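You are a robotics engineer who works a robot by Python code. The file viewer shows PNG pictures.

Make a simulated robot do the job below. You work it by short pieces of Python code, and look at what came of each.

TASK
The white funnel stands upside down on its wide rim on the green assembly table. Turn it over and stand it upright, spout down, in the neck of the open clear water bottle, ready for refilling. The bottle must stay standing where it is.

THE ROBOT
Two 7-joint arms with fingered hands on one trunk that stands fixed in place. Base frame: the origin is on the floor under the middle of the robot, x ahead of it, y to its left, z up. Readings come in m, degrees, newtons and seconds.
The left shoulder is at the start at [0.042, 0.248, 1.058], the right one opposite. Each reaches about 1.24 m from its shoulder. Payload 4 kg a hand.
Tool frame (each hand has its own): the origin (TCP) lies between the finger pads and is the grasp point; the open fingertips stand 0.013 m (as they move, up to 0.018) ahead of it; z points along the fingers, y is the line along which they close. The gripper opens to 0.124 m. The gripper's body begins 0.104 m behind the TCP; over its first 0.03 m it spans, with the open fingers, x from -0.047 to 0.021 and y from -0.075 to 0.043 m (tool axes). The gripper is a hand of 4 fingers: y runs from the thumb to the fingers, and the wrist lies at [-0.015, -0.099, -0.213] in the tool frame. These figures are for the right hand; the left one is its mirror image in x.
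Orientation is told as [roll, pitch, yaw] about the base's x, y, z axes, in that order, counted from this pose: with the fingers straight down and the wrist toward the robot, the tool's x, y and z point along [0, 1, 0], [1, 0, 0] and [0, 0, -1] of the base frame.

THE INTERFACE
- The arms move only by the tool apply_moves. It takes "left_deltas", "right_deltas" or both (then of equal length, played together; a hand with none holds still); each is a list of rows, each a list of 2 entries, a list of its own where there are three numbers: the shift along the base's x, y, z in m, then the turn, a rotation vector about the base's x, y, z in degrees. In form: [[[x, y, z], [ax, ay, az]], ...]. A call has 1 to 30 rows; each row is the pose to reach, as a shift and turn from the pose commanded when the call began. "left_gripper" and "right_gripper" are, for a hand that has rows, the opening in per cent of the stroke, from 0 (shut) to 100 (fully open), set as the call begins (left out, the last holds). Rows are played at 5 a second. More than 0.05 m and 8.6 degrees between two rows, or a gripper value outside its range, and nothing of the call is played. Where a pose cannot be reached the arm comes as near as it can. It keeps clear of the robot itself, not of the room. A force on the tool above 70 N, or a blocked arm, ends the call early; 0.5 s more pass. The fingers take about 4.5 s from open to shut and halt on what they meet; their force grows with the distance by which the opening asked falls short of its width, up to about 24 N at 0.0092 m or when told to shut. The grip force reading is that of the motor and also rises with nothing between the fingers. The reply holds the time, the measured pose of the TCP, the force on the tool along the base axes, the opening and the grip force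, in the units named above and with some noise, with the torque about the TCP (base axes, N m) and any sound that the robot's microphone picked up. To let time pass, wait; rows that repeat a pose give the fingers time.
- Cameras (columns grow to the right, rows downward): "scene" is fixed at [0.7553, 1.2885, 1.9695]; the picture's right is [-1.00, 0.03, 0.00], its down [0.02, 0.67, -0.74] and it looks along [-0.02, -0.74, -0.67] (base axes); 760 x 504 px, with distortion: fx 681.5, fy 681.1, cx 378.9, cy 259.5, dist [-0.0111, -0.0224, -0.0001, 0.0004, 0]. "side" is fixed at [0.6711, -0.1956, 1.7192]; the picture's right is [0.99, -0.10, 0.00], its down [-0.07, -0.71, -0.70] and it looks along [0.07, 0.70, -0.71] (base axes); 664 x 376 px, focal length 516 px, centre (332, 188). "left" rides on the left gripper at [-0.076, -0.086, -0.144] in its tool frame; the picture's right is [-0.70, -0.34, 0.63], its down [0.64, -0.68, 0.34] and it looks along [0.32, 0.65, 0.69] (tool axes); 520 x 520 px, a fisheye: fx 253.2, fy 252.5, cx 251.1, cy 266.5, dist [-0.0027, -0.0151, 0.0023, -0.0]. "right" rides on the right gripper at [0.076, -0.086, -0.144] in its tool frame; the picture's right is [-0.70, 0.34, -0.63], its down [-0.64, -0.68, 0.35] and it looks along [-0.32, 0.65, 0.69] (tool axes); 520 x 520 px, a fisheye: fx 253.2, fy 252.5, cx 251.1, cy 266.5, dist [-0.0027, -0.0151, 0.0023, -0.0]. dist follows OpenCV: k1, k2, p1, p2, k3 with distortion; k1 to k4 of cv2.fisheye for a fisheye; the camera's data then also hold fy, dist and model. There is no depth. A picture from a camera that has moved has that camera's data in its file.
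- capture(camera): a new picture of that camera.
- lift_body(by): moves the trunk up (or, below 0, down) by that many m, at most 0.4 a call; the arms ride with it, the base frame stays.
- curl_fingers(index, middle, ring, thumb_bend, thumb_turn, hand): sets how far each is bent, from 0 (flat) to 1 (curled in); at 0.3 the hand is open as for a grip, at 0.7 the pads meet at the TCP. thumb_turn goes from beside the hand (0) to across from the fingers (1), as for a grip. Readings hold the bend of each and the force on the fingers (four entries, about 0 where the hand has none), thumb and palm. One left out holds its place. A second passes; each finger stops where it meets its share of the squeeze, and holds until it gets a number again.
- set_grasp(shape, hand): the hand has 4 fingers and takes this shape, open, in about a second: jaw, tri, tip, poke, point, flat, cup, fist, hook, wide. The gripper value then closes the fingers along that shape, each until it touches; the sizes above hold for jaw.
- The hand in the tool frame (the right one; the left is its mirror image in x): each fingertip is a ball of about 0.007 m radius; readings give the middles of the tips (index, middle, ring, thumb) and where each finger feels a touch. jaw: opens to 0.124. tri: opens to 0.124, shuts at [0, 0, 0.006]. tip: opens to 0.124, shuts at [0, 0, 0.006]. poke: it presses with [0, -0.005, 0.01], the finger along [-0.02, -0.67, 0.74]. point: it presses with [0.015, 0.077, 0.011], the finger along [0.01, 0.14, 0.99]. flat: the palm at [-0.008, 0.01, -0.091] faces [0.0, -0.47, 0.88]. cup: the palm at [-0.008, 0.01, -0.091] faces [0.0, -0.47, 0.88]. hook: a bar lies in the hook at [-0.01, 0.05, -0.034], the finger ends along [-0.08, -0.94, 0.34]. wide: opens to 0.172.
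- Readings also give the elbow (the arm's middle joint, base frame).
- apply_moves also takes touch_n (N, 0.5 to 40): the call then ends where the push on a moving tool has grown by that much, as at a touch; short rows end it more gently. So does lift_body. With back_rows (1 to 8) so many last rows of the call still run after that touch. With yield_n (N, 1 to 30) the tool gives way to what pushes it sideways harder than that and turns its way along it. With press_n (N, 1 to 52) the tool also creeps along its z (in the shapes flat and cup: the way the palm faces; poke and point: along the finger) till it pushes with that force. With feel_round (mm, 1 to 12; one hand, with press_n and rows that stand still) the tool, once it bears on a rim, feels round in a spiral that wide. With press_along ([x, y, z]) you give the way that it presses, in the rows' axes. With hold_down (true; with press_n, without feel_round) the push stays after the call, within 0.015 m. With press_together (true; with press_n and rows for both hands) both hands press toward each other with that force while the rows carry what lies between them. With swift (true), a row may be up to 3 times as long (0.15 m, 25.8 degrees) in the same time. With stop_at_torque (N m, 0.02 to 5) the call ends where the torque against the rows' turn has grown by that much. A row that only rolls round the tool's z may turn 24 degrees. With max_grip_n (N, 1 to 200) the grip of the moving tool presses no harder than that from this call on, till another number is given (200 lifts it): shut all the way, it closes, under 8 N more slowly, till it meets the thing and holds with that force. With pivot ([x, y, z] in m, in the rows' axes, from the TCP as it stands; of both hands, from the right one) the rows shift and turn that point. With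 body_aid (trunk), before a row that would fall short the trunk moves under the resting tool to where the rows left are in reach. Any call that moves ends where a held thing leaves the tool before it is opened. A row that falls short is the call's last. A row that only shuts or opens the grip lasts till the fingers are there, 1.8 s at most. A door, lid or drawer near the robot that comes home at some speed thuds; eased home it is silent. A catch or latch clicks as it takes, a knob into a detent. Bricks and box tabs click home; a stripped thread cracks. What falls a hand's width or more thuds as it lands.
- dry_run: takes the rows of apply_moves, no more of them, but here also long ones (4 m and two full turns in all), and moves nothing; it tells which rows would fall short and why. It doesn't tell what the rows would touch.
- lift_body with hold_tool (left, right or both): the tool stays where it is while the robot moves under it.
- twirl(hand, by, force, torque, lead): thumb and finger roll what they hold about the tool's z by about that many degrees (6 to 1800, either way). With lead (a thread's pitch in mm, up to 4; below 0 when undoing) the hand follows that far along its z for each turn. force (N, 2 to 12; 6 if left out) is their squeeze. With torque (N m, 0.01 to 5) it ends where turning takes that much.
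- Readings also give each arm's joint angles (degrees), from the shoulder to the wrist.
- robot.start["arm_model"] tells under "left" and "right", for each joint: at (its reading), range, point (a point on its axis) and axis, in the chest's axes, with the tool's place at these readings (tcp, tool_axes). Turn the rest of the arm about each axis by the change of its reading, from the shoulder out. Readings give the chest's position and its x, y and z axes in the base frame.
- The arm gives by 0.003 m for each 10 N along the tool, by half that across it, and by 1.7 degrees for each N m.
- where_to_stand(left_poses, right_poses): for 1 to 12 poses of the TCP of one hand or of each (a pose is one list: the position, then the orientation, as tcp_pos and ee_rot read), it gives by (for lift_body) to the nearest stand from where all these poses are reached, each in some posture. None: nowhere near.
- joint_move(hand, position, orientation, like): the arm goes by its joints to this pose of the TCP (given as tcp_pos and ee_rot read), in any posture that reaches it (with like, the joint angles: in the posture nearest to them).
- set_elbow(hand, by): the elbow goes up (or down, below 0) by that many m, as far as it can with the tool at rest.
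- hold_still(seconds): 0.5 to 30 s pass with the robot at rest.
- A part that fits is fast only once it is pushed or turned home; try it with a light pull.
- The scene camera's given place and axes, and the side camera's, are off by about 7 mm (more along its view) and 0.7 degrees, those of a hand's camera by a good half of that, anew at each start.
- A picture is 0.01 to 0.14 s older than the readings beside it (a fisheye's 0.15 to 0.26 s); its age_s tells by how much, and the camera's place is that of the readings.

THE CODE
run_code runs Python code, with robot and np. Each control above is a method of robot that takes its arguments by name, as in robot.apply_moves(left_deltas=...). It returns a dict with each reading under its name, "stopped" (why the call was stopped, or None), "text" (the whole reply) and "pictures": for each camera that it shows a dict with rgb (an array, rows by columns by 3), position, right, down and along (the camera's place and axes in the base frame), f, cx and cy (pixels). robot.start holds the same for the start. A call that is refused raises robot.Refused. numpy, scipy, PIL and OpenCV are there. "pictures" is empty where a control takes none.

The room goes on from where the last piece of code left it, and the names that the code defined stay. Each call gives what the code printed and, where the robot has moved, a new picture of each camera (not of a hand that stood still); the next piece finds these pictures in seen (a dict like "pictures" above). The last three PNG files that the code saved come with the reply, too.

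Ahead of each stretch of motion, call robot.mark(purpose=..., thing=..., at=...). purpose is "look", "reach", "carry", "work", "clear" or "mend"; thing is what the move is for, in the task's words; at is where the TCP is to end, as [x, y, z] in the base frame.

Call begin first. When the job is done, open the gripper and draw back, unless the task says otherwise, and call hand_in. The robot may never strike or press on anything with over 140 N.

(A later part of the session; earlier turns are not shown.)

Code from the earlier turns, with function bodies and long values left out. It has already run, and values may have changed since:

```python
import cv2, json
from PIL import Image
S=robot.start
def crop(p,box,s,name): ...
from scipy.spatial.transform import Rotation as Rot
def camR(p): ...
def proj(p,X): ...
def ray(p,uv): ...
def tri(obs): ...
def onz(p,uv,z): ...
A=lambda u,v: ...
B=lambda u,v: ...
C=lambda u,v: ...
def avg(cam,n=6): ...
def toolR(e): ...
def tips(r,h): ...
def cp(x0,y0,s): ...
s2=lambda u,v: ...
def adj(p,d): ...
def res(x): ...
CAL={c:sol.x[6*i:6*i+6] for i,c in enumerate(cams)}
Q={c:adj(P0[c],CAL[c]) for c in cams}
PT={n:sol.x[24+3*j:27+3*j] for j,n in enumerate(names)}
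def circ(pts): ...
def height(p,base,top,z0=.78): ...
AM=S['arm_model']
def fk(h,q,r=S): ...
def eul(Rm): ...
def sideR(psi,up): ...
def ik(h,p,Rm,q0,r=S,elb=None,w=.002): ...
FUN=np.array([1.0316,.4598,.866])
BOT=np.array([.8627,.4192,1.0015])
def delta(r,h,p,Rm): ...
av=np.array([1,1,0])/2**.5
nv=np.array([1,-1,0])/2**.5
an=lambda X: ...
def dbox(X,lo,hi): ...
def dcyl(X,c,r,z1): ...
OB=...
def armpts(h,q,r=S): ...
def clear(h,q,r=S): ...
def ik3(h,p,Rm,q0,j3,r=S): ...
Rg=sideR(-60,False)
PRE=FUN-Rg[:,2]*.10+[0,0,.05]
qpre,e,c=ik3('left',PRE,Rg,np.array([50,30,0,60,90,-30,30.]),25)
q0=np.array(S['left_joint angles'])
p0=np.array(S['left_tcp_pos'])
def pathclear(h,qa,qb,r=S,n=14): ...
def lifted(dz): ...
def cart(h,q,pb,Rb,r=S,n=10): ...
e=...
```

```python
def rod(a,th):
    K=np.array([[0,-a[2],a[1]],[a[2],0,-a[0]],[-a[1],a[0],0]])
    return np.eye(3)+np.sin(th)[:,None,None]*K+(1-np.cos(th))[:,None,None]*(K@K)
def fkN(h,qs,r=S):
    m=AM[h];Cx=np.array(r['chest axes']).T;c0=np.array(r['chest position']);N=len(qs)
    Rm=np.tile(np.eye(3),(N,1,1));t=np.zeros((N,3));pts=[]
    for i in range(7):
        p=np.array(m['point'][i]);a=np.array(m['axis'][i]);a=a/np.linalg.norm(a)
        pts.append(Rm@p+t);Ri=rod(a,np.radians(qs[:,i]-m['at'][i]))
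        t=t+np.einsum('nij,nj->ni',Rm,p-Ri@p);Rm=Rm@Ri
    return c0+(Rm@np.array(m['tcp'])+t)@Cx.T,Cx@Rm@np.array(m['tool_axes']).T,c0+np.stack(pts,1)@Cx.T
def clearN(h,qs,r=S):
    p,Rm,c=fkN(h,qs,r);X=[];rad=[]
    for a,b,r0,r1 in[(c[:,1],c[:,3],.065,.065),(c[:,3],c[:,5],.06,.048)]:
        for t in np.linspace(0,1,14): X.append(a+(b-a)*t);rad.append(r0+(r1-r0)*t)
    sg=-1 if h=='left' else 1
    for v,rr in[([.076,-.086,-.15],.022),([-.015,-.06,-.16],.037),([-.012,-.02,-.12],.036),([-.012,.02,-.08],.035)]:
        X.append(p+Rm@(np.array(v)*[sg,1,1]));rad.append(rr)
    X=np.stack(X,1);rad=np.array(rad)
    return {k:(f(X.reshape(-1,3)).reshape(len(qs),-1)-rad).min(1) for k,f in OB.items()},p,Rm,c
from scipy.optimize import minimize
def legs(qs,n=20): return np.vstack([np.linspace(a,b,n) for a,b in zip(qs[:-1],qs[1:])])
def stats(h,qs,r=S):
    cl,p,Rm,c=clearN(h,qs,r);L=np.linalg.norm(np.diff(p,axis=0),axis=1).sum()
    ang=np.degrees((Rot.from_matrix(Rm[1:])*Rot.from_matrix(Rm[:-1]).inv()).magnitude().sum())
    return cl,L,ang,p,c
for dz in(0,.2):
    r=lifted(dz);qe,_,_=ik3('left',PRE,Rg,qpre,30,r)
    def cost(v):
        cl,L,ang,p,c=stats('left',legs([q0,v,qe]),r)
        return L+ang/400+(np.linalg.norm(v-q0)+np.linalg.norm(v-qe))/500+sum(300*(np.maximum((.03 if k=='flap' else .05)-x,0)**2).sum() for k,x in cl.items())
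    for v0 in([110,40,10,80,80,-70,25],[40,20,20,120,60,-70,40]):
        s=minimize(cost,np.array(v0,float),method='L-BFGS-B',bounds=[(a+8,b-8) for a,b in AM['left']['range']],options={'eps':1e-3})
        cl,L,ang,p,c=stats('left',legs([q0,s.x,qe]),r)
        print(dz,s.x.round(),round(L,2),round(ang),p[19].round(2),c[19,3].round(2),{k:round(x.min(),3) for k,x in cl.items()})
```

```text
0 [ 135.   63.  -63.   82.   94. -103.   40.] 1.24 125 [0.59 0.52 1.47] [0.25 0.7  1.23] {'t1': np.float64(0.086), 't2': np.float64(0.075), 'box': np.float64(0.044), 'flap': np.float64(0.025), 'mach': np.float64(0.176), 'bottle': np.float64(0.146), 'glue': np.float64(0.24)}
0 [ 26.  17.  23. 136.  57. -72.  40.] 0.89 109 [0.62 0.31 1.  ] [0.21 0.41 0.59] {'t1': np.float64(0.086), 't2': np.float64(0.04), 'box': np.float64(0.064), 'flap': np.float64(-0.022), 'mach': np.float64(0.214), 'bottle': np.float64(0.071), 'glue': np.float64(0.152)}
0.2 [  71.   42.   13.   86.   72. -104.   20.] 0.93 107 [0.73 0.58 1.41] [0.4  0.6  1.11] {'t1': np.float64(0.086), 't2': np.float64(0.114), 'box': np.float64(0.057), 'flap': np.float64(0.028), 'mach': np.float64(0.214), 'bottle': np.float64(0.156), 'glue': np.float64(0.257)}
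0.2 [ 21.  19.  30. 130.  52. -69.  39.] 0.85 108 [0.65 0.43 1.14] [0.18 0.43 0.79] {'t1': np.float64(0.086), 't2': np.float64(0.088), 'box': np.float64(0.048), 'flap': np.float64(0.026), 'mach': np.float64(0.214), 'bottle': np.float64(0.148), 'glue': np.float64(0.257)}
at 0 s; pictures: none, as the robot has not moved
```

```python
r=S
for pe in(PRE,PRE+[-.02,0.01,.05]):
  qe,_,_=ik3('left',pe,Rg,qpre,35,r)
  for v0 in([0,45,20,135,70,-70,30],[-20,60,30,130,80,-70,30],[10,10,45,130,50,-80,30]):
    s=minimize(cost,np.array(v0,float),method='L-BFGS-B',bounds=[(a+8,b-8) for a,b in AM['left']['range']],options={'eps':1e-3})
    cl,L,ang,p,c=stats('left',legs([q0,s.x,qe]),r)
    print(s.x.round(),round(s.fun,2),round(L,2),round(ang),p[19].round(2),c[19,3].round(2),{k:float(round(x.min(),3)) for k,x in cl.items()})
    print(p[::4].round(2).tolist())
```

```text
[ 31.  22.  21. 136.  27. -83.  37.] 5.34 0.76 118 [0.66 0.42 0.99] [0.25 0.45 0.63] {'t1': 0.086, 't2': 0.033, 'box': 0.07, 'flap': -0.018, 'mach': 0.214, 'bottle': 0.12, 'glue': 0.214}
[[0.47, 0.58, 1.28], [0.54, 0.57, 1.18], [0.6, 0.54, 1.1], [0.64, 0.49, 1.05], [0.65, 0.45, 1.01], [0.66, 0.42, 0.99], [0.74, 0.47, 0.98], [0.81, 0.51, 0.97], [0.87, 0.54, 0.95], [0.94, 0.55, 0.93]]
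[ 24.  35. -32. 136.  79. -68.  30.] 16.71 1.84 165 [ 0.38 -0.01  0.76] [0.19 0.53 0.64] {'t1': 0.057, 't2': 0.046, 'box': 0.044, 'flap': -0.037, 'mach': 0.075, 'bottle': -0.035, 'glue': -0.03}
[[0.47, 0.58, 1.28], [0.54, 0.54, 1.09], [0.55, 0.44, 0.91], [0.52, 0.29, 0.79], [0.45, 0.11, 0.74], [0.38, -0.01, 0.76], [0.6, 0.07, 0.81], [0.77, 0.2, 0.88], [0.88, 0.36, 0.94], [0.95, 0.49, 0.94]]
[ 24.  24.  11. 136.  38. -72.  35.] 5.51 0.96 111 [0.66 0.3  0.93] [0.2  0.47 0.61] {'t1': 0.086, 't2': 0.043, 'box': 0.062, 'flap': -0.023, 'mach': 0.214, 'bottle': 0.056, 'glue': 0.101}
[[0.47, 0.58, 1.28], [0.55, 0.56, 1.15], [0.6, 0.51, 1.05], [0.64, 0.43, 0.98], [0.66, 0.35, 0.94], [0.66, 0.3, 0.93], [0.74, 0.38, 0.94], [0.82, 0.45, 0.94], [0.88, 0.51, 0.93], [0.94, 0.54, 0.92]]
[ 36.  22.  28. 136.  36. -85.  36.] 5.41 0.69 120 [0.63 0.45 1.06] [0.28 0.46 0.65] {'t1': 0.138, 't2': 0.027, 'box': 0.054, 'flap': -0.015, 'mach': 0.236, 'bottle': 0.157, 'glue': 0.233}
[[0.47, 0.58, 1.28], [0.53, 0.57, 1.2], [0.58, 0.54, 1.14], [0.61, 0.5, 1.1], [0.63, 0.47, 1.08], [0.63, 0.45, 1.06], [0.71, 0.5, 1.05], [0.78, 0.53, 1.03], [0.85, 0.56, 1.01], [0.91, 0.56, 0.99]]
[ -58.  -15.  139.  126.  140. -107. -164.] 9.73 2.86 407 [-0.23  0.54  1.09] [-0.44  0.14  0.89] {'t1': 0.087, 't2': -0.033, 'box': 0.02, 'flap': 0.002, 'mach': 0.236, 'bottle': 0.162, 'glue': 0.233}
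[[0.47, 0.58, 1.28], [0.49, 0.55, 1.18], [0.41, 0.63, 1.06], [0.21, 0.71, 0.95], [-0.09, 0.68, 0.96], [-0.23, 0.54, 1.09], [-0.2, 0.69, 0.79], [0.08, 0.73, 0.56], [0.47, 0.69, 0.55], [0.8, 0.62, 0.75]]
[ 31.  20.  25. 136.  49. -79.  31.] 5.3 0.79 115 [0.63 0.37 1.02] [0.25 0.44 0.62] {'t1': 0.138, 't2': 0.033, 'box': 0.07, 'flap': -0.018, 'mach': 0.236, 'bottle': 0.127, 'glue': 0.202}
[[0.47, 0.58, 1.28], [0.53, 0.56, 1.18], [0.58, 0.51, 1.11], [0.61, 0.45, 1.06], [0.63, 0.4, 1.03], [0.63, 0.37, 1.02], [0.71, 0.43, 1.02], [0.78, 0.49, 1.01], [0.85, 0.53, 1.0], [0.92, 0.55, 0.98]]
at 0 s; pictures: none, as the robot has not moved
```

```python
def rimR(h,al=34):
    d=np.array([np.cos(np.radians(h)),np.sin(np.radians(h)),0]);a=np.radians(al)
    z=d*np.sin(a)+np.array([0,0,-np.cos(a)]);y=d*np.cos(a)+np.array([0,0,np.sin(a)]);return np.array([np.cross(y,z),y,z]).T
Rr=rimR(80);GR=np.array([.854,.369,1.095]);Rp=sideR(-30,True)
print(robot.dry_run(right_deltas=[delta(S,'right',GR-Rr[:,2]*.06,Rr),delta(S,'right',GR,Rr),delta(S,'right',GR-[0,0,.035],Rr)])['text'])
p,Rm,c=fk('right',[165,20,0,15,0,0,0]);print(p)
for dz in(.05,.1,.15,.2,.25,.3):
    hp=[*(p+[0,0,dz]),*eul(Rm)]
    print(dz,robot.where_to_stand(right_poses=[hp])['text'],robot.where_to_stand(right_poses=[hp],left_poses=[[*FUN,*eul(Rg)]])['text'])
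```

```text
right hand would fall short: row 1, 2, 3 (row 1: joint 7 at its end (1 is at the shoulder); short by 0.075 m and 17.0 degrees; another posture of the arm reaches the last pose; with body_aid the robot looks for a place from which the rows are in reach)
right fingertips at the last pose, as now bent (base frame): [[0.856, 0.427, 1.097], [0.873, 0.424, 1.097], [0.889, 0.419, 1.101], [0.844, 0.311, 1.022]]
[ 0.3885 -0.6536  2.1734]
0.05 by: 0.2 by: None
0.1 by: 0.2 by: None
0.15 by: None by: None
0.2 by: None by: None
0.25 by: None by: None
0.3 by: None by: None
at 0 s; pictures: scene, side
```

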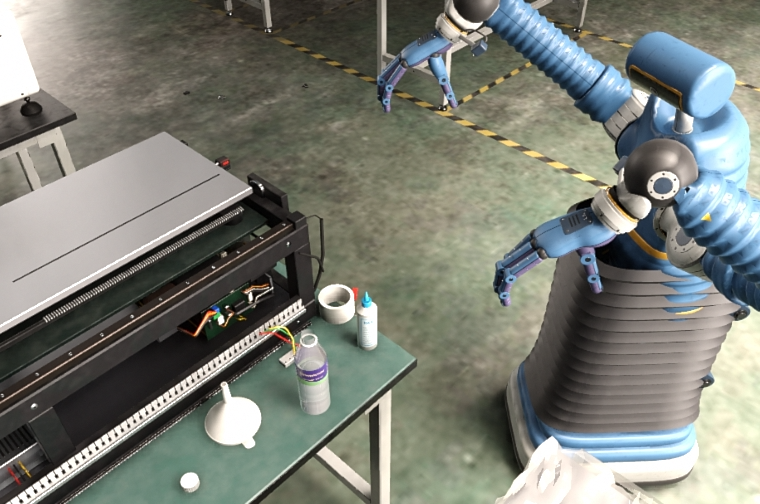

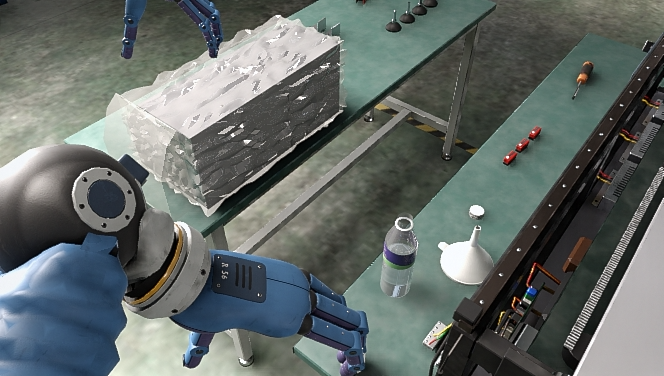

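```python
def wts(**k): return robot.where_to_stand(**k)['text']
for dz in(-.1,-.05,-.02,0,.02,.04): print(dz,wts(right_poses=[[*(p+[0,0,dz]),*eul(Rm)]]))
Rf=sideR(-25,False)
for x in np.arange(1.16,1.44,.03): print(round(x,2),wts(left_poses=[[x,.25,1.06,*eul(Rf)]]),wts(left_poses=[[x-.1,.25,1.26,*eul(Rf)]],right_poses=[[*(p+[0,0,.07]),*eul(Rm)]]))
for psi in(-30,-45,-55,-70): print(psi,wts(left_poses=[[*FUN,*eul(sideR(psi,False))]]))
```

```text
-0.1 by: 0.2
-0.05 by: 0.2
-0.02 by: 0.2
0 by: 0.2
0.02 by: 0.2
0.04 by: 0.2
1.16 by: -0.2 by: 0.2
1.19 by: -0.2 by: 0.2
1.22 by: -0.2 by: 0.2
1.25 by: -0.2 by: 0.2
1.28 by: None by: 0.2
1.31 by: None by: None
1.34 by: None by: None
1.37 by: None by: None
1.4 by: None by: None
1.43 by: None by: None
-30 by: -0.1
-45 by: -0.1
-55 by: -0.2
-70 by: -0.2
at 0 s; pictures: scene, side
```

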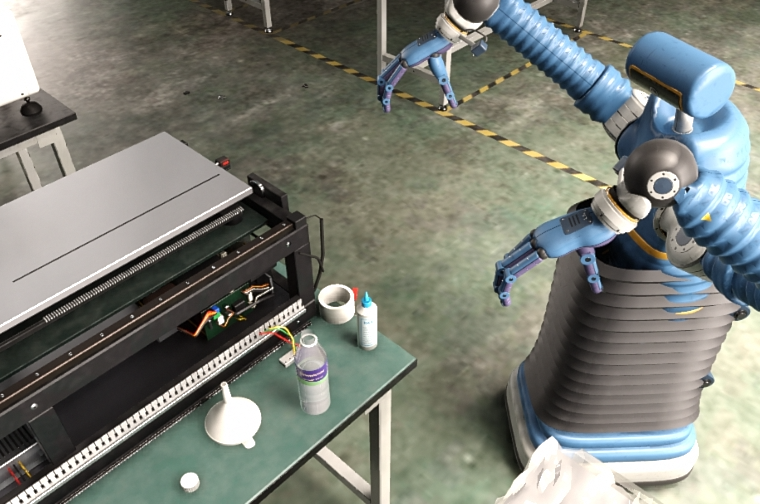

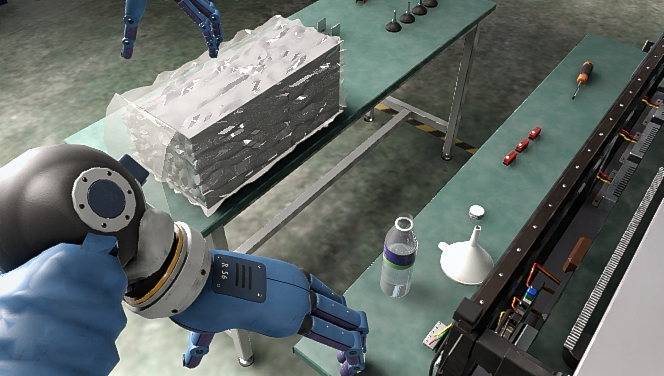

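```python
r1=dict(S);r1['chest position']=np.array(S['chest position'])+[-.03,0,.1]
r1['chest axes']=(Rot.from_euler('y',-4,degrees=True).as_matrix()@np.array(S['chest axes']).T).T
for j3 in(40,20,0,-20,-40):
    q,e,c=ik3('left',FUN,Rg,np.array([50,30,0,60,90,-30,30.]),j3,r1);print(q.round(),round(e,4),c[3].round(2),clear('left',q,r1))
print('place')
for psi in(0,-15,-30):
  for j3 in(30,0,-30):
    q,e,c=ik3('left',BOT+[0,0,.017],sideR(psi,True),np.array([50,30,0,90,70,-80,-130.]),j3,r1);print(psi,q.round(),round(e,4),c[3].round(2),clear('left',q,r1))
print('right')
qr0=np.array(S['right_joint angles'])
for h in(60,80,100):
  d=np.array([np.cos(np.radians(h)),np.sin(np.radians(h)),0])
  for j3 in(-80,-50,-20):
    q,e,c=ik3('right',BOT-d*.05+[0,0,.06],rimR(h),qr0,j3,r1);print(h,q.round(),round(e,4),c[3].round(2),clear('right',q,r1))
```

```text
[ 56.   8.  40.  46.  62. -57.   3.] 0.0 [0.43 0.34 0.86] {'t1': 0.031, 't2': 0.167, 'box': 0.207, 'flap': 0.223, 'mach': 0.118, 'bottle': 0.074, 'glue': 0.164}
[ 52.  15.  20.  46.  81. -48.   7.] 0.0 [0.4  0.4  0.85] {'t1': 0.031, 't2': 0.119, 'box': 0.167, 'flap': 0.171, 'mach': 0.118, 'bottle': 0.074, 'glue': 0.195}
[ 50.  23.  -0.  46. 101. -39.   6.] 0.0 [0.38 0.45 0.85] {'t1': 0.031, 't2': 0.074, 'box': 0.124, 'flap': 0.112, 'mach': 0.118, 'bottle': 0.074, 'glue': 0.222}
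[ 52.  31. -20.  46. 125. -31.   1.] 0.0 [0.37 0.51 0.88] {'t1': 0.031, 't2': 0.055, 'box': 0.083, 'flap': 0.059, 'mach': 0.118, 'bottle': 0.074, 'glue': 0.241}
[ 56.  37. -40.  46. 153. -26. -11.] 0.0 [0.36 0.54 0.91] {'t1': 0.031, 't2': 0.069, 'box': 0.054, 'flap': 0.021, 'mach': 0.118, 'bottle': 0.074, 'glue': 0.253}
place
0 [  40.    1.   30.   99.   61.  -79. -140.] 0.0 [0.34 0.28 0.75] {'t1': 0.153, 't2': 0.173, 'box': 0.186, 'flap': 0.211, 'mach': 0.179, 'bottle': 0.036, 'glue': 0.112}
0 [  31.   34.    0.   99.   84.  -44. -127.] 0.0 [0.23 0.54 0.79] {'t1': 0.163, 't2': 0.058, 'box': 0.082, 'flap': 0.038, 'mach': 0.179, 'bottle': 0.036, 'glue': 0.112}
0 [  40.   58.  -30.   99.  112.  -18. -135.] 0.0 [0.21 0.68 0.94] {'t1': 0.163, 't2': 0.116, 'box': 0.018, 'flap': -0.044, 'mach': 0.179, 'bottle': 0.036, 'glue': 0.112}
-15 [  43.    7.   30.   91.   73.  -90. -144.] 0.0 [0.36 0.33 0.78] {'t1': 0.164, 't2': 0.141, 'box': 0.161, 'flap': 0.185, 'mach': 0.196, 'bottle': 0.036, 'glue': 0.129}
-15 [  35.   36.    0.   91.  104.  -57. -143.] 0.0 [0.25 0.55 0.81] {'t1': 0.166, 't2': 0.049, 'box': 0.049, 'flap': 0.015, 'mach': 0.196, 'bottle': 0.036, 'glue': 0.129}
-15 [  43.   57.  -30.   91.  138.  -37. -159.] 0.0 [0.22 0.68 0.95] {'t1': 0.166, 't2': 0.117, 'box': -0.012, 'flap': -0.056, 'mach': 0.196, 'bottle': 0.036, 'glue': 0.129}
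-30 [  48.   10.   30.   80.   82. -102. -147.] 0.0 [0.38 0.36 0.81] {'t1': 0.163, 't2': 0.131, 'box': 0.151, 'flap': 0.174, 'mach': 0.209, 'bottle': 0.036, 'glue': 0.148}
-30 [  41.   35.    0.   80.  113.  -75. -151.] 0.0 [0.29 0.55 0.84] {'t1': 0.163, 't2': 0.048, 'box': 0.039, 'flap': 0.016, 'mach': 0.209, 'bottle': 0.036, 'glue': 0.148}
-30 [  48.   54.  -30.   80.  143.  -59. -165.] 0.0 [0.26 0.66 0.95] {'t1': 0.163, 't2': 0.111, 'box': -0.026, 'flap': -0.057, 'mach': 0.209, 'bottle': 0.036, 'glue': 0.148}
right
60 [  90.    2.  -80.   70. -113.   28. -164.] 0.0 [ 0.53 -0.23  1.12] {'t1': 0.321, 't2': 0.519, 'box': 0.45, 'flap': 0.476, 'mach': 0.081, 'bottle': 0.115, 'glue': 0.169}
60 [  82.   -0.  -66.   70. -119.   36. -172.] 0.0002 [ 0.52 -0.21  1.06] {'t1': 0.321, 't2': 0.519, 'box': 0.45, 'flap': 0.475, 'mach': 0.081, 'bottle': 0.115, 'glue': 0.169}
60 [  81.   -1.  -66.   71. -120.   37. -172.] 0.0006 [ 0.52 -0.21  1.05] {'t1': 0.321, 't2': 0.519, 'box': 0.449, 'flap': 0.475, 'mach': 0.082, 'bottle': 0.116, 'glue': 0.169}
80 [ 110.   -4. -119.   55. -164.  -28.  -84.] 0.0001 [ 0.52 -0.18  1.28] {'t1': 0.321, 't2': 0.565, 'box': 0.499, 'flap': 0.538, 'mach': 0.027, 'bottle': 0.115, 'glue': 0.166}
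80 [ 110.   -4. -118.   55. -164.  -28.  -84.] 0.0001 [ 0.52 -0.18  1.28] {'t1': 0.321, 't2': 0.565, 'box': 0.499, 'flap': 0.538, 'mach': 0.027, 'bottle': 0.115, 'glue': 0.165}
80 [ 110.   -4. -118.   55. -164.  -28.  -84.] 0.0002 [ 0.52 -0.18  1.28] {'t1': 0.321, 't2': 0.565, 'box': 0.499, 'flap': 0.538, 'mach': 0.027, 'bottle': 0.115, 'glue': 0.165}
100 [ 101.  -19. -123.   15. -164.  -69.  -86.] 0.0005 [ 0.49 -0.05  1.19] {'t1': 0.321, 't2': 0.578, 'box': 0.515, 'flap': 0.556, 'mach': 0.014, 'bottle': 0.115, 'glue': 0.177}
100 [ 101.  -19. -123.   16. -164.  -68.  -86.] 0.0007 [ 0.5  -0.05  1.19] {'t1': 0.321, 't2': 0.578, 'box': 0.515, 'flap': 0.556, 'mach': 0.014, 'bottle': 0.115, 'glue': 0.177}
100 [ 101.  -18. -123.   17. -164.  -68.  -86.] 0.0009 [ 0.5  -0.06  1.19] {'t1': 0.321, 't2': 0.578, 'box': 0.515, 'flap': 0.556, 'mach': 0.014, 'bottle': 0.116, 'glue': 0.177}
at 0 s; pictures: none, as the robot has not moved
```

```python
def show(r,hs=('left',)):
    print('t',r['t'],'stopped',r['stopped'])
    for h in hs:
        for k in r:
            if k.startswith(h): print(' ',k,r[k])
    for k in r:
        if not k.startswith(('left','right')) and k not in('t','stopped','text','pictures'): print(' ',k,r[k])
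robot.mark(purpose='reach',thing='white funnel',at=FUN.tolist())
r=robot.lift_body(by=0.10,hold_tool='both');print(r['text'])
```

```text
t: 2.2
left_tcp_pos: [0.4804, 0.5828, 1.2698]
left_ee_rot: [0.0, 0.1, 0.0]
left_contact_force: [0.8, -0.6, 0.8]
left_wrist_torque: [-0.01, 0.02, -0.01]
left_gripper_width: 0.1238
left_grasp_force: 0.1
left_shape: jaw
left_bend: [0.3, 0.3, 0.3, 0.3, 0.98]
left_finger forces: [0.0, 0.1, 0.1, 0.0, 0.1, 0.1]
left_fingertips: [[-0.0073, 0.0691, 0.0052], [0.0085, 0.0689, 0.0042], [0.0255, 0.0698, -0.0003], [0.0003, -0.0689, 0.001]]
left_joint angles: [43.1, 103.3, -6.5, 116.2, 100.3, -80.8, 24.3]
left_elbow: [-0.0237, 0.7576, 1.276]
right_tcp_pos: [0.6322, 0.0392, 1.2704]
right_ee_rot: [-0.2, 0.3, -0.1]
right_contact_force: [-0.9, -0.4, -1.1]
right_wrist_torque: [0.0, 0.0, 0.02]
right_gripper_width: 0.1238
right_grasp_force: 0.0
right_shape: jaw
right_bend: [0.3, 0.3, 0.3, 0.3, 0.98]
right_finger forces: [0.1, 0.1, 0.1, 0.0, 0.1, 0.0]
right_fingertips: [[0.0089, 0.069, 0.004], [-0.0093, 0.0685, 0.0051], [-0.0261, 0.0699, 0.0005], [0.0, -0.0688, 0.0012]]
right_joint angles: [121.9, 26.2, -84.8, 106.3, -97.0, 93.4, -100.4]
right_elbow: [0.4468, -0.4448, 1.3955]
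trunk travel left (down, up): [-0.322, 0.156]
chest position: [-0.0124, 0.0044, 1.1639]
chest axes: [[0.998, -0.0003, -0.0636], [0.0001, 1.0, -0.0034], [0.0636, 0.0034, 0.998]]
at 2 s; pictures: scene, side
```

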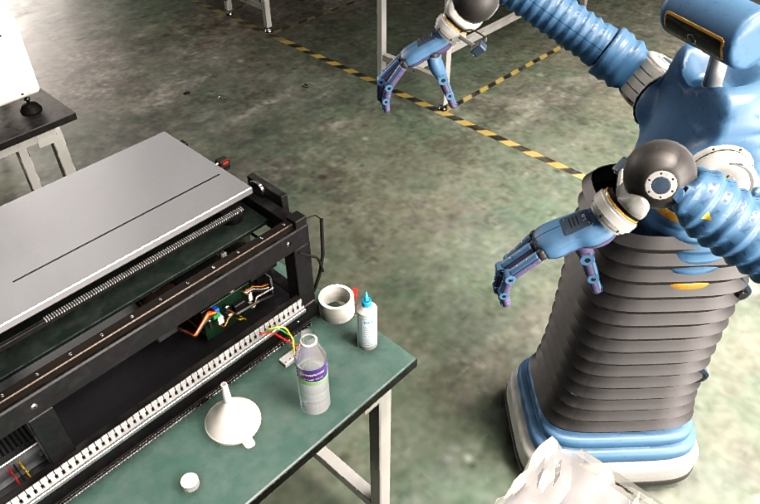

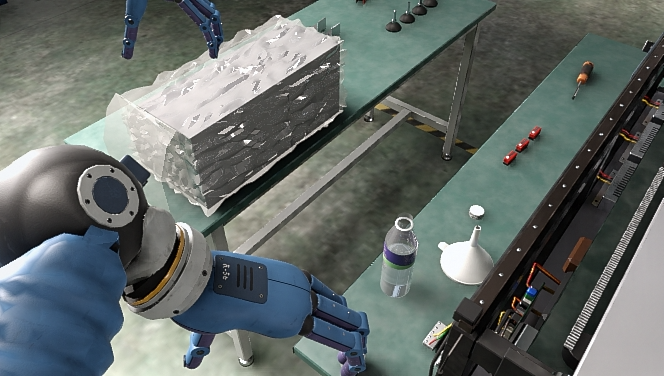

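```python
R1=r
q0=np.array(r['left_joint angles'])
print('minnorm pred',ik('left',*fk('left',S['left_joint angles'])[:2],np.array(S['left_joint angles']),r)[0])
for a,b in[((163,182),(380,405)),((115,93),(277,507)),((175,132),(315,413))]:
    X,e=tri([(Q['side'],a),(Q['left'],b)]);print(an(X),e)
qe,_,_=ik3('left',PRE,Rg,qpre,30,r)
for v0 in([10,10,45,130,50,-80,30],[25,20,25,130,50,-70,35],[100,40,0,80,80,-90,25]):
    s=minimize(cost,np.array(v0,float),method='L-BFGS-B',bounds=[(a+8,b-8) for a,b in AM['left']['range']],options={'eps':1e-3})
    cl,L,ang,p,c=stats('left',legs([q0,s.x,qe]),r)
    print(s.x.round(),round(s.fun,2),round(L,2),round(ang),p[19].round(2),c[19,3].round(2),{k:float(round(x.min(),3)) for k,x in cl.items()})
    print(p[::4].round(2).tolist())
```

```text
minnorm pred [ 41.6526 107.1671  -7.4929 116.3624 102.7146 -76.923   23.5288]
[ 0.706  -0.1631  0.945 ] [array([-3.1,  1.2]), array([-2.8, -2. ])]
[ 0.7937 -0.4145  1.0151] [array([ 0.6, -0.2]), array([0.5, 0.5])]
[ 0.791  -0.1943  1.0144] [array([ 0.4, -0.3]), array([0.5, 0.3])]
[ 14.  22.  20. 136.  36. -71.  40.] 1.78 0.79 116 [0.63 0.38 1.03] [0.15 0.46 0.7 ] {'t1': 0.086, 't2': 0.045, 'box': 0.067, 'flap': 0.015, 'mach': 0.214, 'bottle': 0.113, 'glue': 0.21}
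[[0.48, 0.58, 1.28], [0.55, 0.52, 1.2], [0.6, 0.45, 1.14], [0.63, 0.4, 1.1], [0.63, 0.38, 1.06], [0.63, 0.38, 1.03], [0.72, 0.44, 1.01], [0.8, 0.5, 0.98], [0.87, 0.53, 0.96], [0.94, 0.55, 0.93]]
[ 17.  28.  16. 136.  32. -78.  43.] 1.77 0.78 114 [0.63 0.39 1.04] [0.17 0.51 0.73] {'t1': 0.086, 't2': 0.044, 'box': 0.057, 'flap': 0.015, 'mach': 0.214, 'bottle': 0.126, 'glue': 0.22}
[[0.48, 0.58, 1.28], [0.55, 0.53, 1.2], [0.59, 0.47, 1.14], [0.62, 0.42, 1.1], [0.63, 0.4, 1.06], [0.63, 0.39, 1.04], [0.72, 0.45, 1.02], [0.8, 0.51, 1.0], [0.87, 0.54, 0.97], [0.94, 0.55, 0.94]]
[ 85.  48. -28.  68.  72. -96.  19.] 1.5 0.88 106 [0.83 0.55 1.3 ] [0.38 0.63 1.14] {'t1': 0.086, 't2': 0.085, 'box': 0.048, 'flap': 0.028, 'mach': 0.186, 'bottle': 0.155, 'glue': 0.253}
[[0.48, 0.58, 1.28], [0.53, 0.64, 1.28], [0.61, 0.66, 1.27], [0.69, 0.66, 1.27], [0.77, 0.61, 1.28], [0.83, 0.55, 1.3], [0.88, 0.52, 1.27], [0.93, 0.5, 1.21], [0.96, 0.51, 1.14], [0.98, 0.53, 1.02]]
at 2 s; pictures: none, as the robot has not moved
```

```python
qv=np.array([12,21,21,135,38,-73,40.])
cl,L,ang,p,c=stats('left',legs([q0,qv,qe]),r);print({k:float(round(x.min(),3)) for k,x in cl.items()},L)
assert min(cl['t2'].min(),cl['box'].min())>.04
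pv,Rv,_=fk('left',qv,r);print(pv,eul(Rv))
robot.mark(purpose='reach',thing='white funnel',at=FUN.tolist())
r=robot.joint_move(hand='left',position=pv.tolist(),orientation=eul(Rv).tolist(),like=qv.tolist());show(r)
```

```text
{'t1': 0.086, 't2': 0.041, 'box': 0.066, 'flap': 0.015, 'mach': 0.214, 'bottle': 0.108, 'glue': 0.2} 0.8114676608535717
[0.6206 0.3799 0.9939] [-46.7175 -23.1057  28.2329]
t 6.6 stopped None
  left_tcp_pos [0.6201, 0.3796, 0.9935]
  left_ee_rot [-46.6, -22.9, 28.4]
  left_contact_force [0.4, -0.5, 0.6]
  left_wrist_torque [0.0, 0.01, -0.01]
  left_gripper_width 0.1238
  left_grasp_force 0.0
  left_shape jaw
  left_bend [0.3, 0.3, 0.3, 0.3, 0.98]
  left_finger forces [0.0, 0.0, 0.1, 0.0, 0.1, 0.1]
  left_fingertips [[-0.0073, 0.0691, 0.0052], [0.0085, 0.0689, 0.0042], [0.0255, 0.0698, -0.0003], [0.0003, -0.0689, 0.001]]
  left_joint angles [-7.9, 79.2, 5.6, 135.7, 18.0, -39.4, 108.0]
  left_elbow [0.0375, 0.7611, 1.0621]
  trunk travel left (down, up) [-0.322, 0.156]
  chest position [-0.0123, 0.0039, 1.1638]
  chest axes [[0.998, -0.0002, -0.0638], [0.0, 1.0, -0.0029], [0.0638, 0.0029, 0.998]]
at 7 s; pictures: scene, left, side
```

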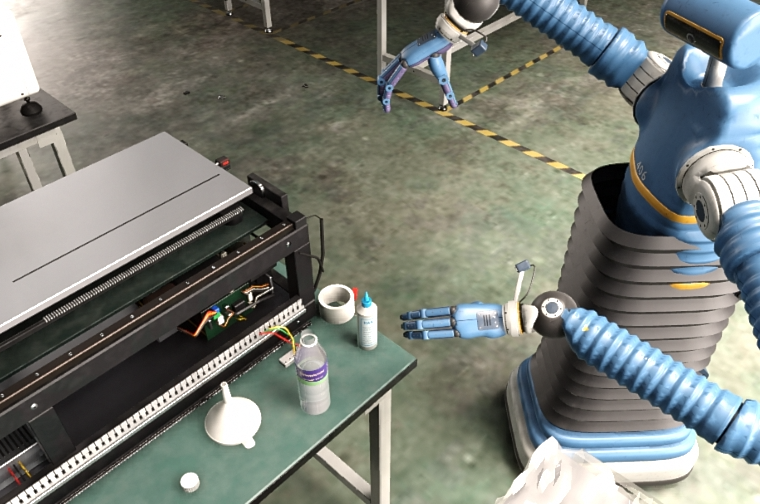

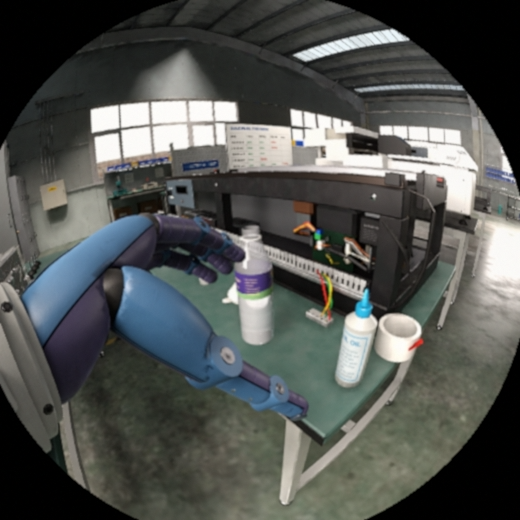

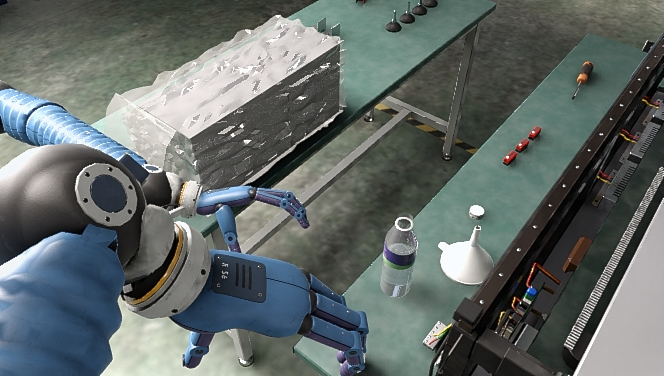

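```python
R2=r;q2=np.array(r['left_joint angles']);print(r['text'][:300])
V2={c:avg(c,4) for c in('left','scene','side')}
o=cart('left',q0,pv,Rv,r,n=12);print('minnorm',o[-1][0],o[-1][2][3])
lo,hi=np.array(AM['left']['range']).T
q=q2.copy()
for z in(1.25,1.15,1.06,.95,.85,.77,.72,.68):
    q,e,c=ik('left',pv,Rv,q,r,elb=z,w=1e-4);u=(q-(lo+hi)/2)/((hi-lo)/2);print(z,q.round(),c[3].round(2),(u**2).sum().round(2),(u**4).sum().round(2),np.linalg.norm(q-qv).round(),np.linalg.norm(q-q0).round(),clear('left',q,r))
for q,e,c in cart('left',q2,PRE,Rg,r,n=8): print(q.round(),c[3].round(2),clear('left',q,r))
print(robot.dry_run(left_deltas=[delta(r,'left',PRE,Rg),delta(r,'left',FUN,Rg)])['text'])
```

```text
t: 6.6
left_tcp_pos: [0.6201, 0.3796, 0.9935]
left_ee_rot: [-46.6, -22.9, 28.4]
left_contact_force: [0.4, -0.5, 0.6]
left_wrist_torque: [0.0, 0.01, -0.01]
left_gripper_width: 0.1238
left_grasp_force: 0.0
left_shape: jaw
left_bend: [0.3, 0.3, 0.3, 0.3, 0.98]
left_finger forces: [0.0, 0.0, 0.1, 0.0, 0
minnorm [ 50.5828  90.3876 -59.3025 134.9753   5.8593 -36.1833 127.6273] [0.0564 0.7687 1.1581]
1.25 [-10. 101.  -5. 135.  -6. -36. 148.] [0.08 0.76 1.25] 2.09 1.25 150.0 178.0 {'t1': 0.258, 't2': 0.275, 'box': 0.157, 'flap': 0.093, 'mach': 0.343, 'bottle': 0.219, 'glue': 0.204}
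1.15 [ 139.   91. -147.  135.    7.  -36.  126.] [0.06 0.77 1.15] 3.06 2.19 243.0 225.0 {'t1': 0.258, 't2': 0.272, 'box': 0.15, 'flap': 0.073, 'mach': 0.343, 'bottle': 0.219, 'glue': 0.204}
1.06 [ 139.   91. -147.  135.    7.  -36.  126.] [0.05 0.77 1.15] 3.06 2.18 243.0 225.0 {'t1': 0.259, 't2': 0.272, 'box': 0.15, 'flap': 0.073, 'mach': 0.345, 'bottle': 0.22, 'glue': 0.206}
0.95 [ 139.   92. -147.  135.    7.  -36.  125.] [0.05 0.77 1.15] 3.06 2.18 243.0 224.0 {'t1': 0.26, 't2': 0.271, 'box': 0.15, 'flap': 0.073, 'mach': 0.347, 'bottle': 0.221, 'glue': 0.207}
0.85 [ 139.   92. -147.  135.    8.  -36.  124.] [0.05 0.77 1.14] 3.06 2.18 243.0 224.0 {'t1': 0.261, 't2': 0.271, 'box': 0.15, 'flap': 0.072, 'mach': 0.348, 'bottle': 0.222, 'glue': 0.209}
0.77 [ 139.   92. -147.  135.    8.  -35.  124.] [0.04 0.77 1.14] 3.06 2.18 243.0 224.0 {'t1': 0.262, 't2': 0.271, 'box': 0.15, 'flap': 0.072, 'mach': 0.349, 'bottle': 0.223, 'glue': 0.21}
0.72 [ 139.   93. -147.  135.    8.  -35.  124.] [0.04 0.77 1.14] 3.06 2.18 243.0 223.0 {'t1': 0.262, 't2': 0.27, 'box': 0.15, 'flap': 0.072, 'mach': 0.35, 'bottle': 0.224, 'glue': 0.211}
0.68 [ 139.   93. -147.  135.    8.  -35.  123.] [0.04 0.77 1.14] 3.06 2.18 243.0 223.0 {'t1': 0.262, 't2': 0.27, 'box': 0.15, 'flap': 0.072, 'mach': 0.351, 'bottle': 0.225, 'glue': 0.212}
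[  3.  76.  -4. 128.  23. -33. 105.] [0.06 0.75 1.03] {'t1': 0.243, 't2': 0.221, 'box': 0.102, 'flap': 0.023, 'mach': 0.33, 'bottle': 0.178, 'glue': 0.195}
[ 11.  73. -11. 120.  29. -26. 102.] [0.08 0.74 1.01] {'t1': 0.221, 't2': 0.195, 'box': 0.057, 'flap': -0.02, 'mach': 0.315, 'bottle': 0.136, 'glue': 0.194}
[ 20.  71. -20. 111.  37. -19.  98.] [0.11 0.73 1.  ] {'t1': 0.198, 't2': 0.172, 'box': 0.017, 'flap': -0.048, 'mach': 0.3, 'bottle': 0.102, 'glue': 0.204}
[ 31.  70. -32. 102.  47. -11.  93.] [0.14 0.73 1.  ] {'t1': 0.175, 't2': 0.162, 'box': -0.012, 'flap': -0.055, 'mach': 0.284, 'bottle': 0.082, 'glue': 0.225}
[ 33.  63. -30.  93.  86. -11.  55.] [0.18 0.7  0.96] {'t1': 0.152, 't2': 0.127, 'box': -0.029, 'flap': -0.056, 'mach': 0.268, 'bottle': 0.08, 'glue': 0.254}
[ 33.  52. -19.  82. 102. -21.  33.] [0.22 0.65 0.89] {'t1': 0.129, 't2': 0.067, 'box': -0.027, 'flap': -0.056, 'mach': 0.251, 'bottle': 0.096, 'glue': 0.278}
[ 37.  43. -14.  70. 109. -29.  22.] [0.27 0.6  0.86] {'t1': 0.107, 't2': 0.039, 'box': -0.013, 'flap': -0.034, 'mach': 0.233, 'bottle': 0.124, 'glue': 0.307}
[ 44.  37. -10.  56. 114. -36.  13.] [0.33 0.55 0.87] {'t1': 0.086, 't2': 0.036, 'box': 0.016, 'flap': 0.006, 'mach': 0.214, 'bottle': 0.156, 'glue': 0.325}
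every row is in reach
left fingertips at the last pose, as now bent (base frame): [[1.094, 0.49, 0.875], [1.094, 0.49, 0.858], [1.093, 0.495, 0.841], [0.973, 0.425, 0.866]]
at 7 s; pictures: scene, side
```

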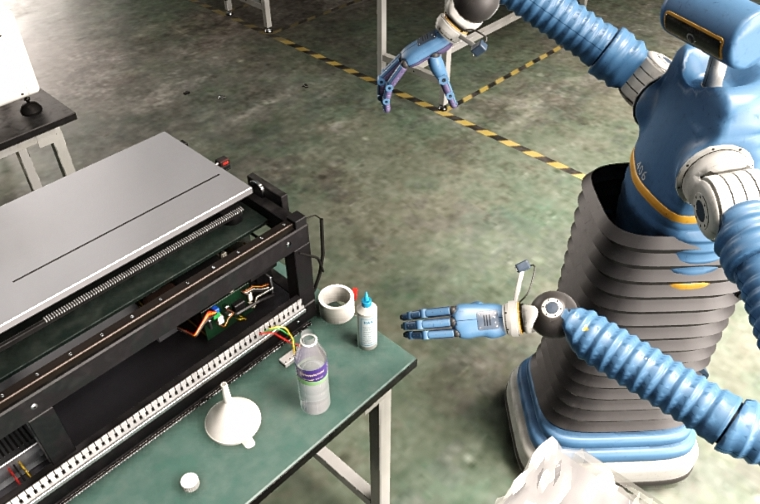

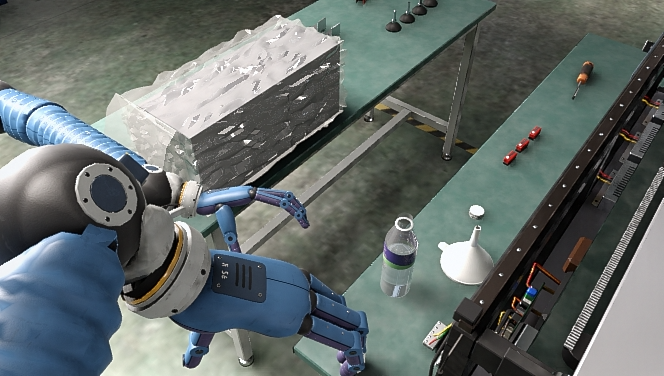

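```python
q=q2.copy()
for z in(1.0,.92,.85,.78,.73,.70,.68):
    q,e,c=ik('left',pv,Rv,q,r,elb=z,w=1e-3);print(z,q.round(),c[3].round(2),min(clear('left',q,r).values()))
    if z<.74:
        o=cart('left',q,PRE,Rg,r,n=8);print('   ->',o[-1][0].round(),o[-1][2][3].round(2),{k:min(clear('left',x[0],r)[k] for x in o) for k in OB})
robot.mark(purpose='reach',thing='white funnel',at=FUN.tolist())
r=robot.set_elbow(hand='left',by=-0.37);show(r)
```

```text
1.0 [ -5.  72.   6. 135.  24. -41.  97.] [0.04 0.74 1.  ] 0.058
0.92 [ -2.  62.   8. 135.  30. -46.  83.] [0.04 0.71 0.92] 0.061
0.85 [  1.  52.  11. 135.  34. -52.  72.] [0.05 0.66 0.85] 0.071
0.78 [  5.  41.  14. 135.  37. -59.  60.] [0.07 0.6  0.78] 0.087
0.73 [  8.  32.  17. 135.  38. -66.  50.] [0.09 0.53 0.73] 0.104
   -> [ 46.  22.  18.  56.  83. -52.  16.] [0.37 0.46 0.83] {'t1': 0.086, 't2': 0.018, 'box': 0.057, 'flap': 0.042, 'mach': 0.214, 'bottle': 0.081, 'glue': 0.194}
0.7 [ 11.  24.  20. 135.  38. -71.  42.] [0.12 0.47 0.7 ] 0.119
   -> [ 47.  19.  25.  56.  77. -56.  15.] [0.38 0.43 0.83] {'t1': 0.086, 't2': 0.04, 'box': 0.079, 'flap': 0.075, 'mach': 0.214, 'bottle': 0.081, 'glue': 0.194}
0.68 [ 15.  15.  24. 135.  37. -77.  34.] [0.15 0.4  0.68] 0.132
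   -> [ 49.  15.  33.  56.  69. -60.  14.] [0.4  0.41 0.84] {'t1': 0.086, 't2': 0.068, 'box': 0.097, 'flap': 0.107, 'mach': 0.214, 'bottle': 0.081, 'glue': 0.194}
t 9.9 stopped None
  left_tcp_pos [0.6198, 0.3801, 0.9935]
  left_ee_rot [-46.7, -22.8, 28.3]
  left_contact_force [0.0, 0.3, -0.1]
  left_wrist_torque [0.0, 0.02, -0.04]
  left_gripper_width 0.1238
  left_grasp_force 0.1
  left_shape jaw
  left_bend [0.3, 0.3, 0.3, 0.3, 0.98]
  left_finger forces [0.0, 0.0, 0.0, 0.0, 0.0, 0.1]
  left_fingertips [[-0.0073, 0.0691, 0.0052], [0.0085, 0.0689, 0.0042], [0.0255, 0.0698, -0.0003], [0.0003, -0.0689, 0.001]]
  left_joint angles [12.1, 21.2, 21.2, 135.6, 38.1, -73.5, 40.5]
  left_elbow [0.1294, 0.4511, 0.6947]
  trunk travel left (down, up) [-0.322, 0.156]
  chest position [-0.013, 0.0023, 1.1629]
  chest axes [[0.998, -0.0001, -0.0635], [0.0, 1.0, -0.0015], [0.0635, 0.0015, 0.998]]
at 10 s; pictures: scene, side
```

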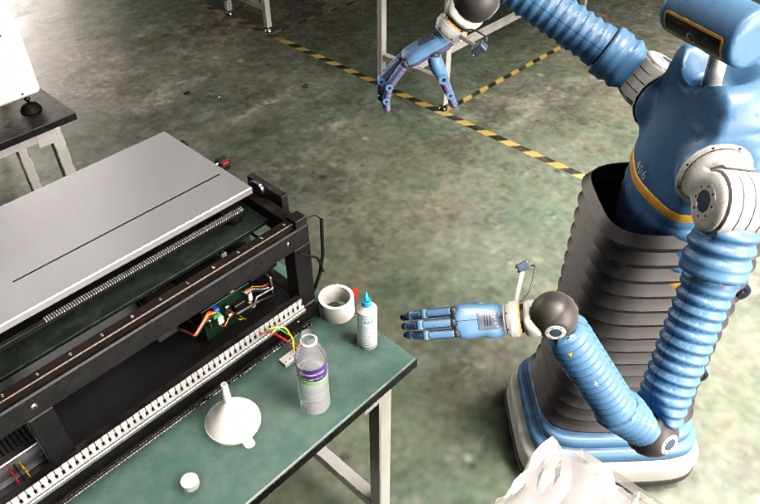

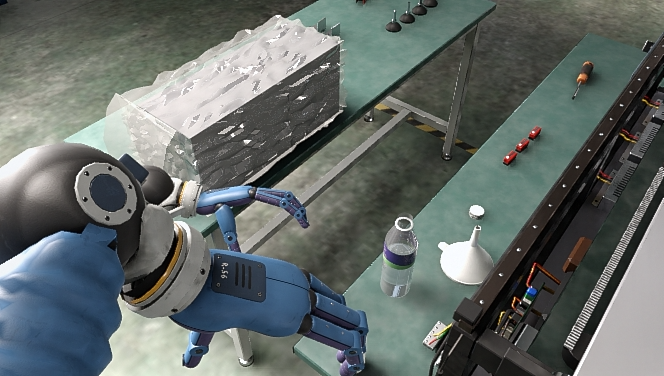

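```python
R3=r;q3=np.array(r['left_joint angles'])
def bez(ps,t):
    ps=[np.array(p,float) for p in ps]
    while len(ps)>1: ps=[a+(b-a)*t for a,b in zip(ps[:-1],ps[1:])]
    return ps[0]
def slerp(Ra,Rb,t): return Rot.from_rotvec(Rot.from_matrix(Rb@Ra.T).as_rotvec()*t).as_matrix()@Ra
def fingerpts(h,p,Rm,w):
    sg=-1 if h=='left' else 1;y=w/2+.007
    L=np.array([[.008,y,.005],[-.009,y,.005],[-.025,.07,0],[0,-y,.003],[0,-y*.8,-.03],[-.035,.075,-.03],[-.035,.05,-.06],[.015,.07,-.03]])*[sg,1,1]
    return p+L@Rm.T
def follow(h,q,poses,r,w=.124,verbose=False):
    m={};qs=[]
    for i,(p,Rm) in enumerate(poses):
        q,e,c=ik(h,p,Rm,q,r);cl=clear(h,q,r);F=fingerpts(h,p,Rm,w)
        for k in('bottle','glue','mach','t1'): cl['f_'+k]=round(float(OB[k](F).min()-.01),3)
        for k,v in cl.items(): m[k]=min(m.get(k,9),v)
        qs.append(q)
        if verbose: print(i,p.round(3),q.round(),c[3].round(2),round(e,3),cl['t2'],cl['box'],cl['f_bottle'])
    return m,qs
tn=lambda a,n,z:av*a+nv*n+np.array([0,0,z])
pa=np.array(r['left_tcp_pos']);Ra=toolR(r['left_ee_rot'])
Rg=sideR(-55,False)
PRE=FUN-Rg[:,2]*.06+[0,0,.012];print(an(PRE))
for c1,c2 in[((.88,.2,1.03),(1.08,.22,.96)),((.88,.19,1.0),(1.08,.2,.92)),((.88,.22,1.1),(1.08,.25,1.0)),((.92,.2,1.06),(1.1,.22,.98))]:
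    poses=[(bez([pa,tn(*c1),tn(*c2),PRE],t),slerp(Ra,Rg,min(1,t*1.1))) for t in np.linspace(0,1,21)[1:]]
    print(c1,c2,follow('left',q3,poses,r)[0])
```

```text
[1.065  0.3452 0.878 ]
(0.88, 0.2, 1.03) (1.08, 0.22, 0.96) {'t1': 0.048, 't2': 0.04, 'box': 0.059, 'flap': 0.063, 'mach': 0.18, 'bottle': 0.11, 'glue': 0.206, 'f_bottle': 0.04, 'f_glue': 0.148, 'f_mach': 0.113, 'f_t1': 0.05}
(0.88, 0.19, 1.0) (1.08, 0.2, 0.92) {'t1': 0.048, 't2': 0.025, 'box': 0.05, 'flap': 0.056, 'mach': 0.18, 'bottle': 0.11, 'glue': 0.205, 'f_bottle': 0.047, 'f_glue': 0.152, 'f_mach': 0.113, 'f_t1': 0.05}
(0.88, 0.22, 1.1) (1.08, 0.25, 1.0) {'t1': 0.048, 't2': 0.057, 'box': 0.074, 'flap': 0.074, 'mach': 0.18, 'bottle': 0.11, 'glue': 0.207, 'f_bottle': 0.028, 'f_glue': 0.147, 'f_mach': 0.113, 'f_t1': 0.05}
(0.92, 0.2, 1.06) (1.1, 0.22, 0.98) {'t1': 0.048, 't2': 0.041, 'box': 0.054, 'flap': 0.057, 'mach': 0.18, 'bottle': 0.11, 'glue': 0.208, 'f_bottle': 0.05, 'f_glue': 0.153, 'f_mach': 0.113, 'f_t1': 0.05}
at 10 s; pictures: none, as the robot has not moved
```

```python
CMD={'left':(pa.copy(),Ra.copy()),'right':(np.array(r['right_tcp_pos']),toolR(r['right_ee_rot']))}
def rows(h,poses):
    p0,Rc=CMD[h];return [[(np.array(p)-p0).tolist(),Rot.from_matrix(Rm@Rc.T).as_rotvec(degrees=True).tolist()] for p,Rm in poses]
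def go(left=None,right=None,**k):
    a={}
    if left is not None:a['left_deltas']=rows('left',left)
    if right is not None:a['right_deltas']=rows('right',right)
    r=robot.apply_moves(**a,**k)
    for h,ps in(('left',left),('right',right)):
        if ps is not None:
            CMD[h]=(np.array(ps[-1][0],float),ps[-1][1]) if not r['stopped'] else (np.array(r[h+'_tcp_pos']),toolR(r[h+'_ee_rot']))
    return r
poses=[(bez([pa,tn(.88,.2,1.03),tn(1.08,.22,.96),PRE],t),slerp(Ra,Rg,min(1,t*1.1))) for t in np.linspace(0,1,21)[1:]]
m,qs=follow('left',q3,poses,r)
robot.mark(purpose='reach',thing='white funnel',at=FUN.tolist())
r=robot.set_grasp(shape='tri',hand='left')
r=go(left=poses[:7],left_gripper=75);show(r);print(qs[6].round(1),poses[6][0])
```

```text
t 12.7 stopped None
  left_tcp_pos [0.7714, 0.4853, 0.9974]
  left_ee_rot [-64.2, -14.9, 33.0]
  left_contact_force [0.6, -0.1, 0.0]
  left_wrist_torque [-0.01, -0.03, 0.05]
  left_gripper_width 0.0921
  left_grasp_force 0.0
  left_shape tri
  left_bend [0.4, 0.4, 0.95, 0.4, 0.99]
  left_finger forces [0.1, 0.0, 0.0, 0.0, 0.1, 0.0]
  left_fingertips [[-0.0079, 0.053, 0.006], [0.0092, 0.0538, 0.0042], [0.0241, -0.011, -0.0662], [-0.0003, -0.054, 0.0033]]
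  left_joint angles [25.1, 21.6, 23.8, 108.4, 51.7, -64.4, 36.6]
  left_elbow [0.2301, 0.4502, 0.7325]
  left joints allow a turn about the tool's z of [200.0, -130.0]
  trunk travel left (down, up) [-0.322, 0.156]
  chest position [-0.0111, 0.0029, 1.163]
  chest axes [[0.9979, 0.0, -0.065], [-0.0001, 1.0, -0.0019], [0.065, 0.0019, 0.9979]]
[ 25.2  21.3  24.  107.5  51.8 -64.4  36. ] [0.7713 0.4848 0.9967]
at 13 s; pictures: scene, left, side
```

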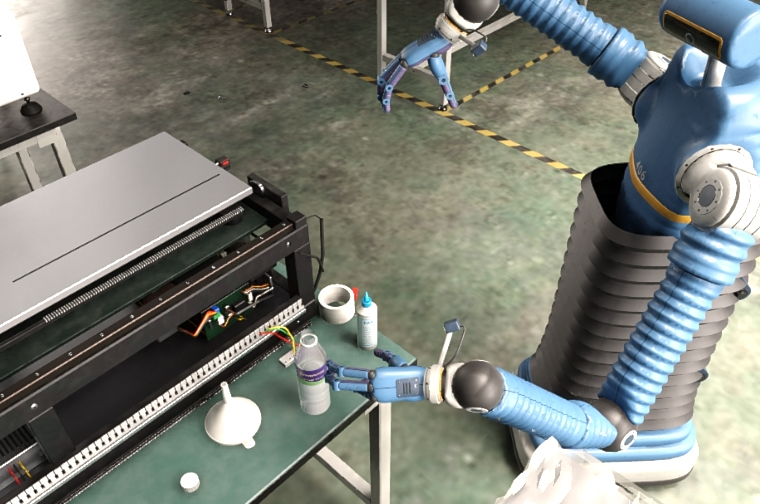

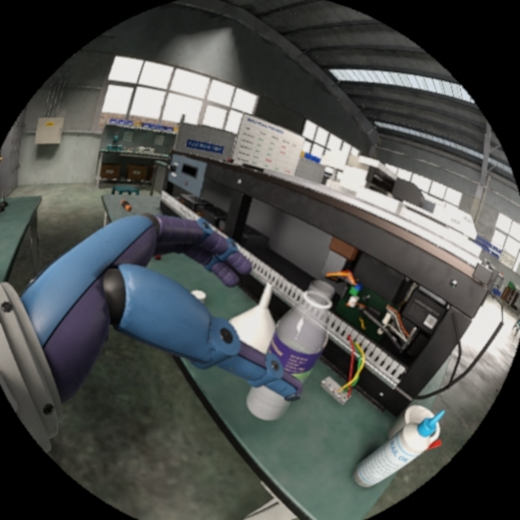

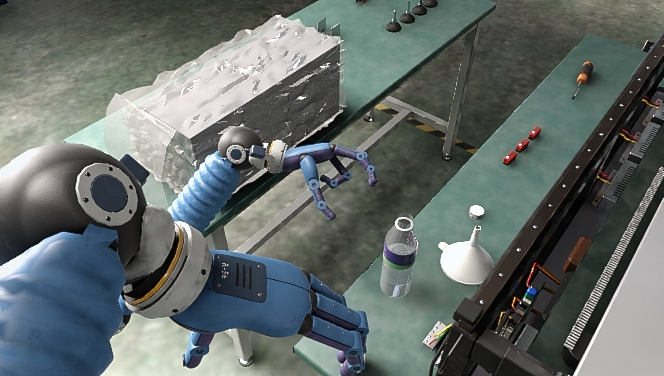

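```python
R4=r;V4={c:avg(c,4) for c in('left','scene','side')}
def overlay(p,box,s,name,lines=[],pts=[]):
    im=np.array(Image.fromarray(np.asarray(p['rgb']).astype(np.uint8)).crop(box).resize(((box[2]-box[0])*s,(box[3]-box[1])*s),Image.BICUBIC))
    T=lambda X:((proj(p,X)+.5-np.array(box[:2]))*s).round().astype(np.int32)
    for L,col in lines: cv2.polylines(im,[T(L)],False,col,1,cv2.LINE_AA)
    for X,col in pts:
        for u in T(X): cv2.drawMarker(im,tuple(map(int,u)),col,cv2.MARKER_CROSS,12,1)
    Image.fromarray(im).save(name)
def ring(c,axis,rad,n=48):
    axis=np.array(axis,float);axis/=np.linalg.norm(axis);u=np.cross(axis,[.3,.9,.1]);u/=np.linalg.norm(u);v=np.cross(axis,u);t=np.linspace(0,2*np.pi,n+1)
    return np.array(c)+rad*(np.outer(np.cos(t),u)+np.outer(np.sin(t),v))
p=np.array(r['left_tcp_pos']);Rm=toolR(r['left_ee_rot'])
cs=adj(V4['side'],CAL['side'])
overlay(cs,(270,125,400,235),8,'a.png',[(ring(p+Rm@[.035,0,.004],Rm[:,0],.024),(255,255,0))],[(tips(r,'left'),(255,0,0))])
overlay(adj(V4['left'],np.zeros(6)),(180,210,360,430),5,'b.png',[(ring(BOT,[0,0,1],.014),(255,255,0))],[(tips(r,'left'),(255,0,0)),([PT['tip'],PT['ring']],(0,255,0))])
crop(V2['left'],(225,215,285,275),14,'c.png')
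```

```text
at 13 s; pictures: a.png, b.png, c.png
```

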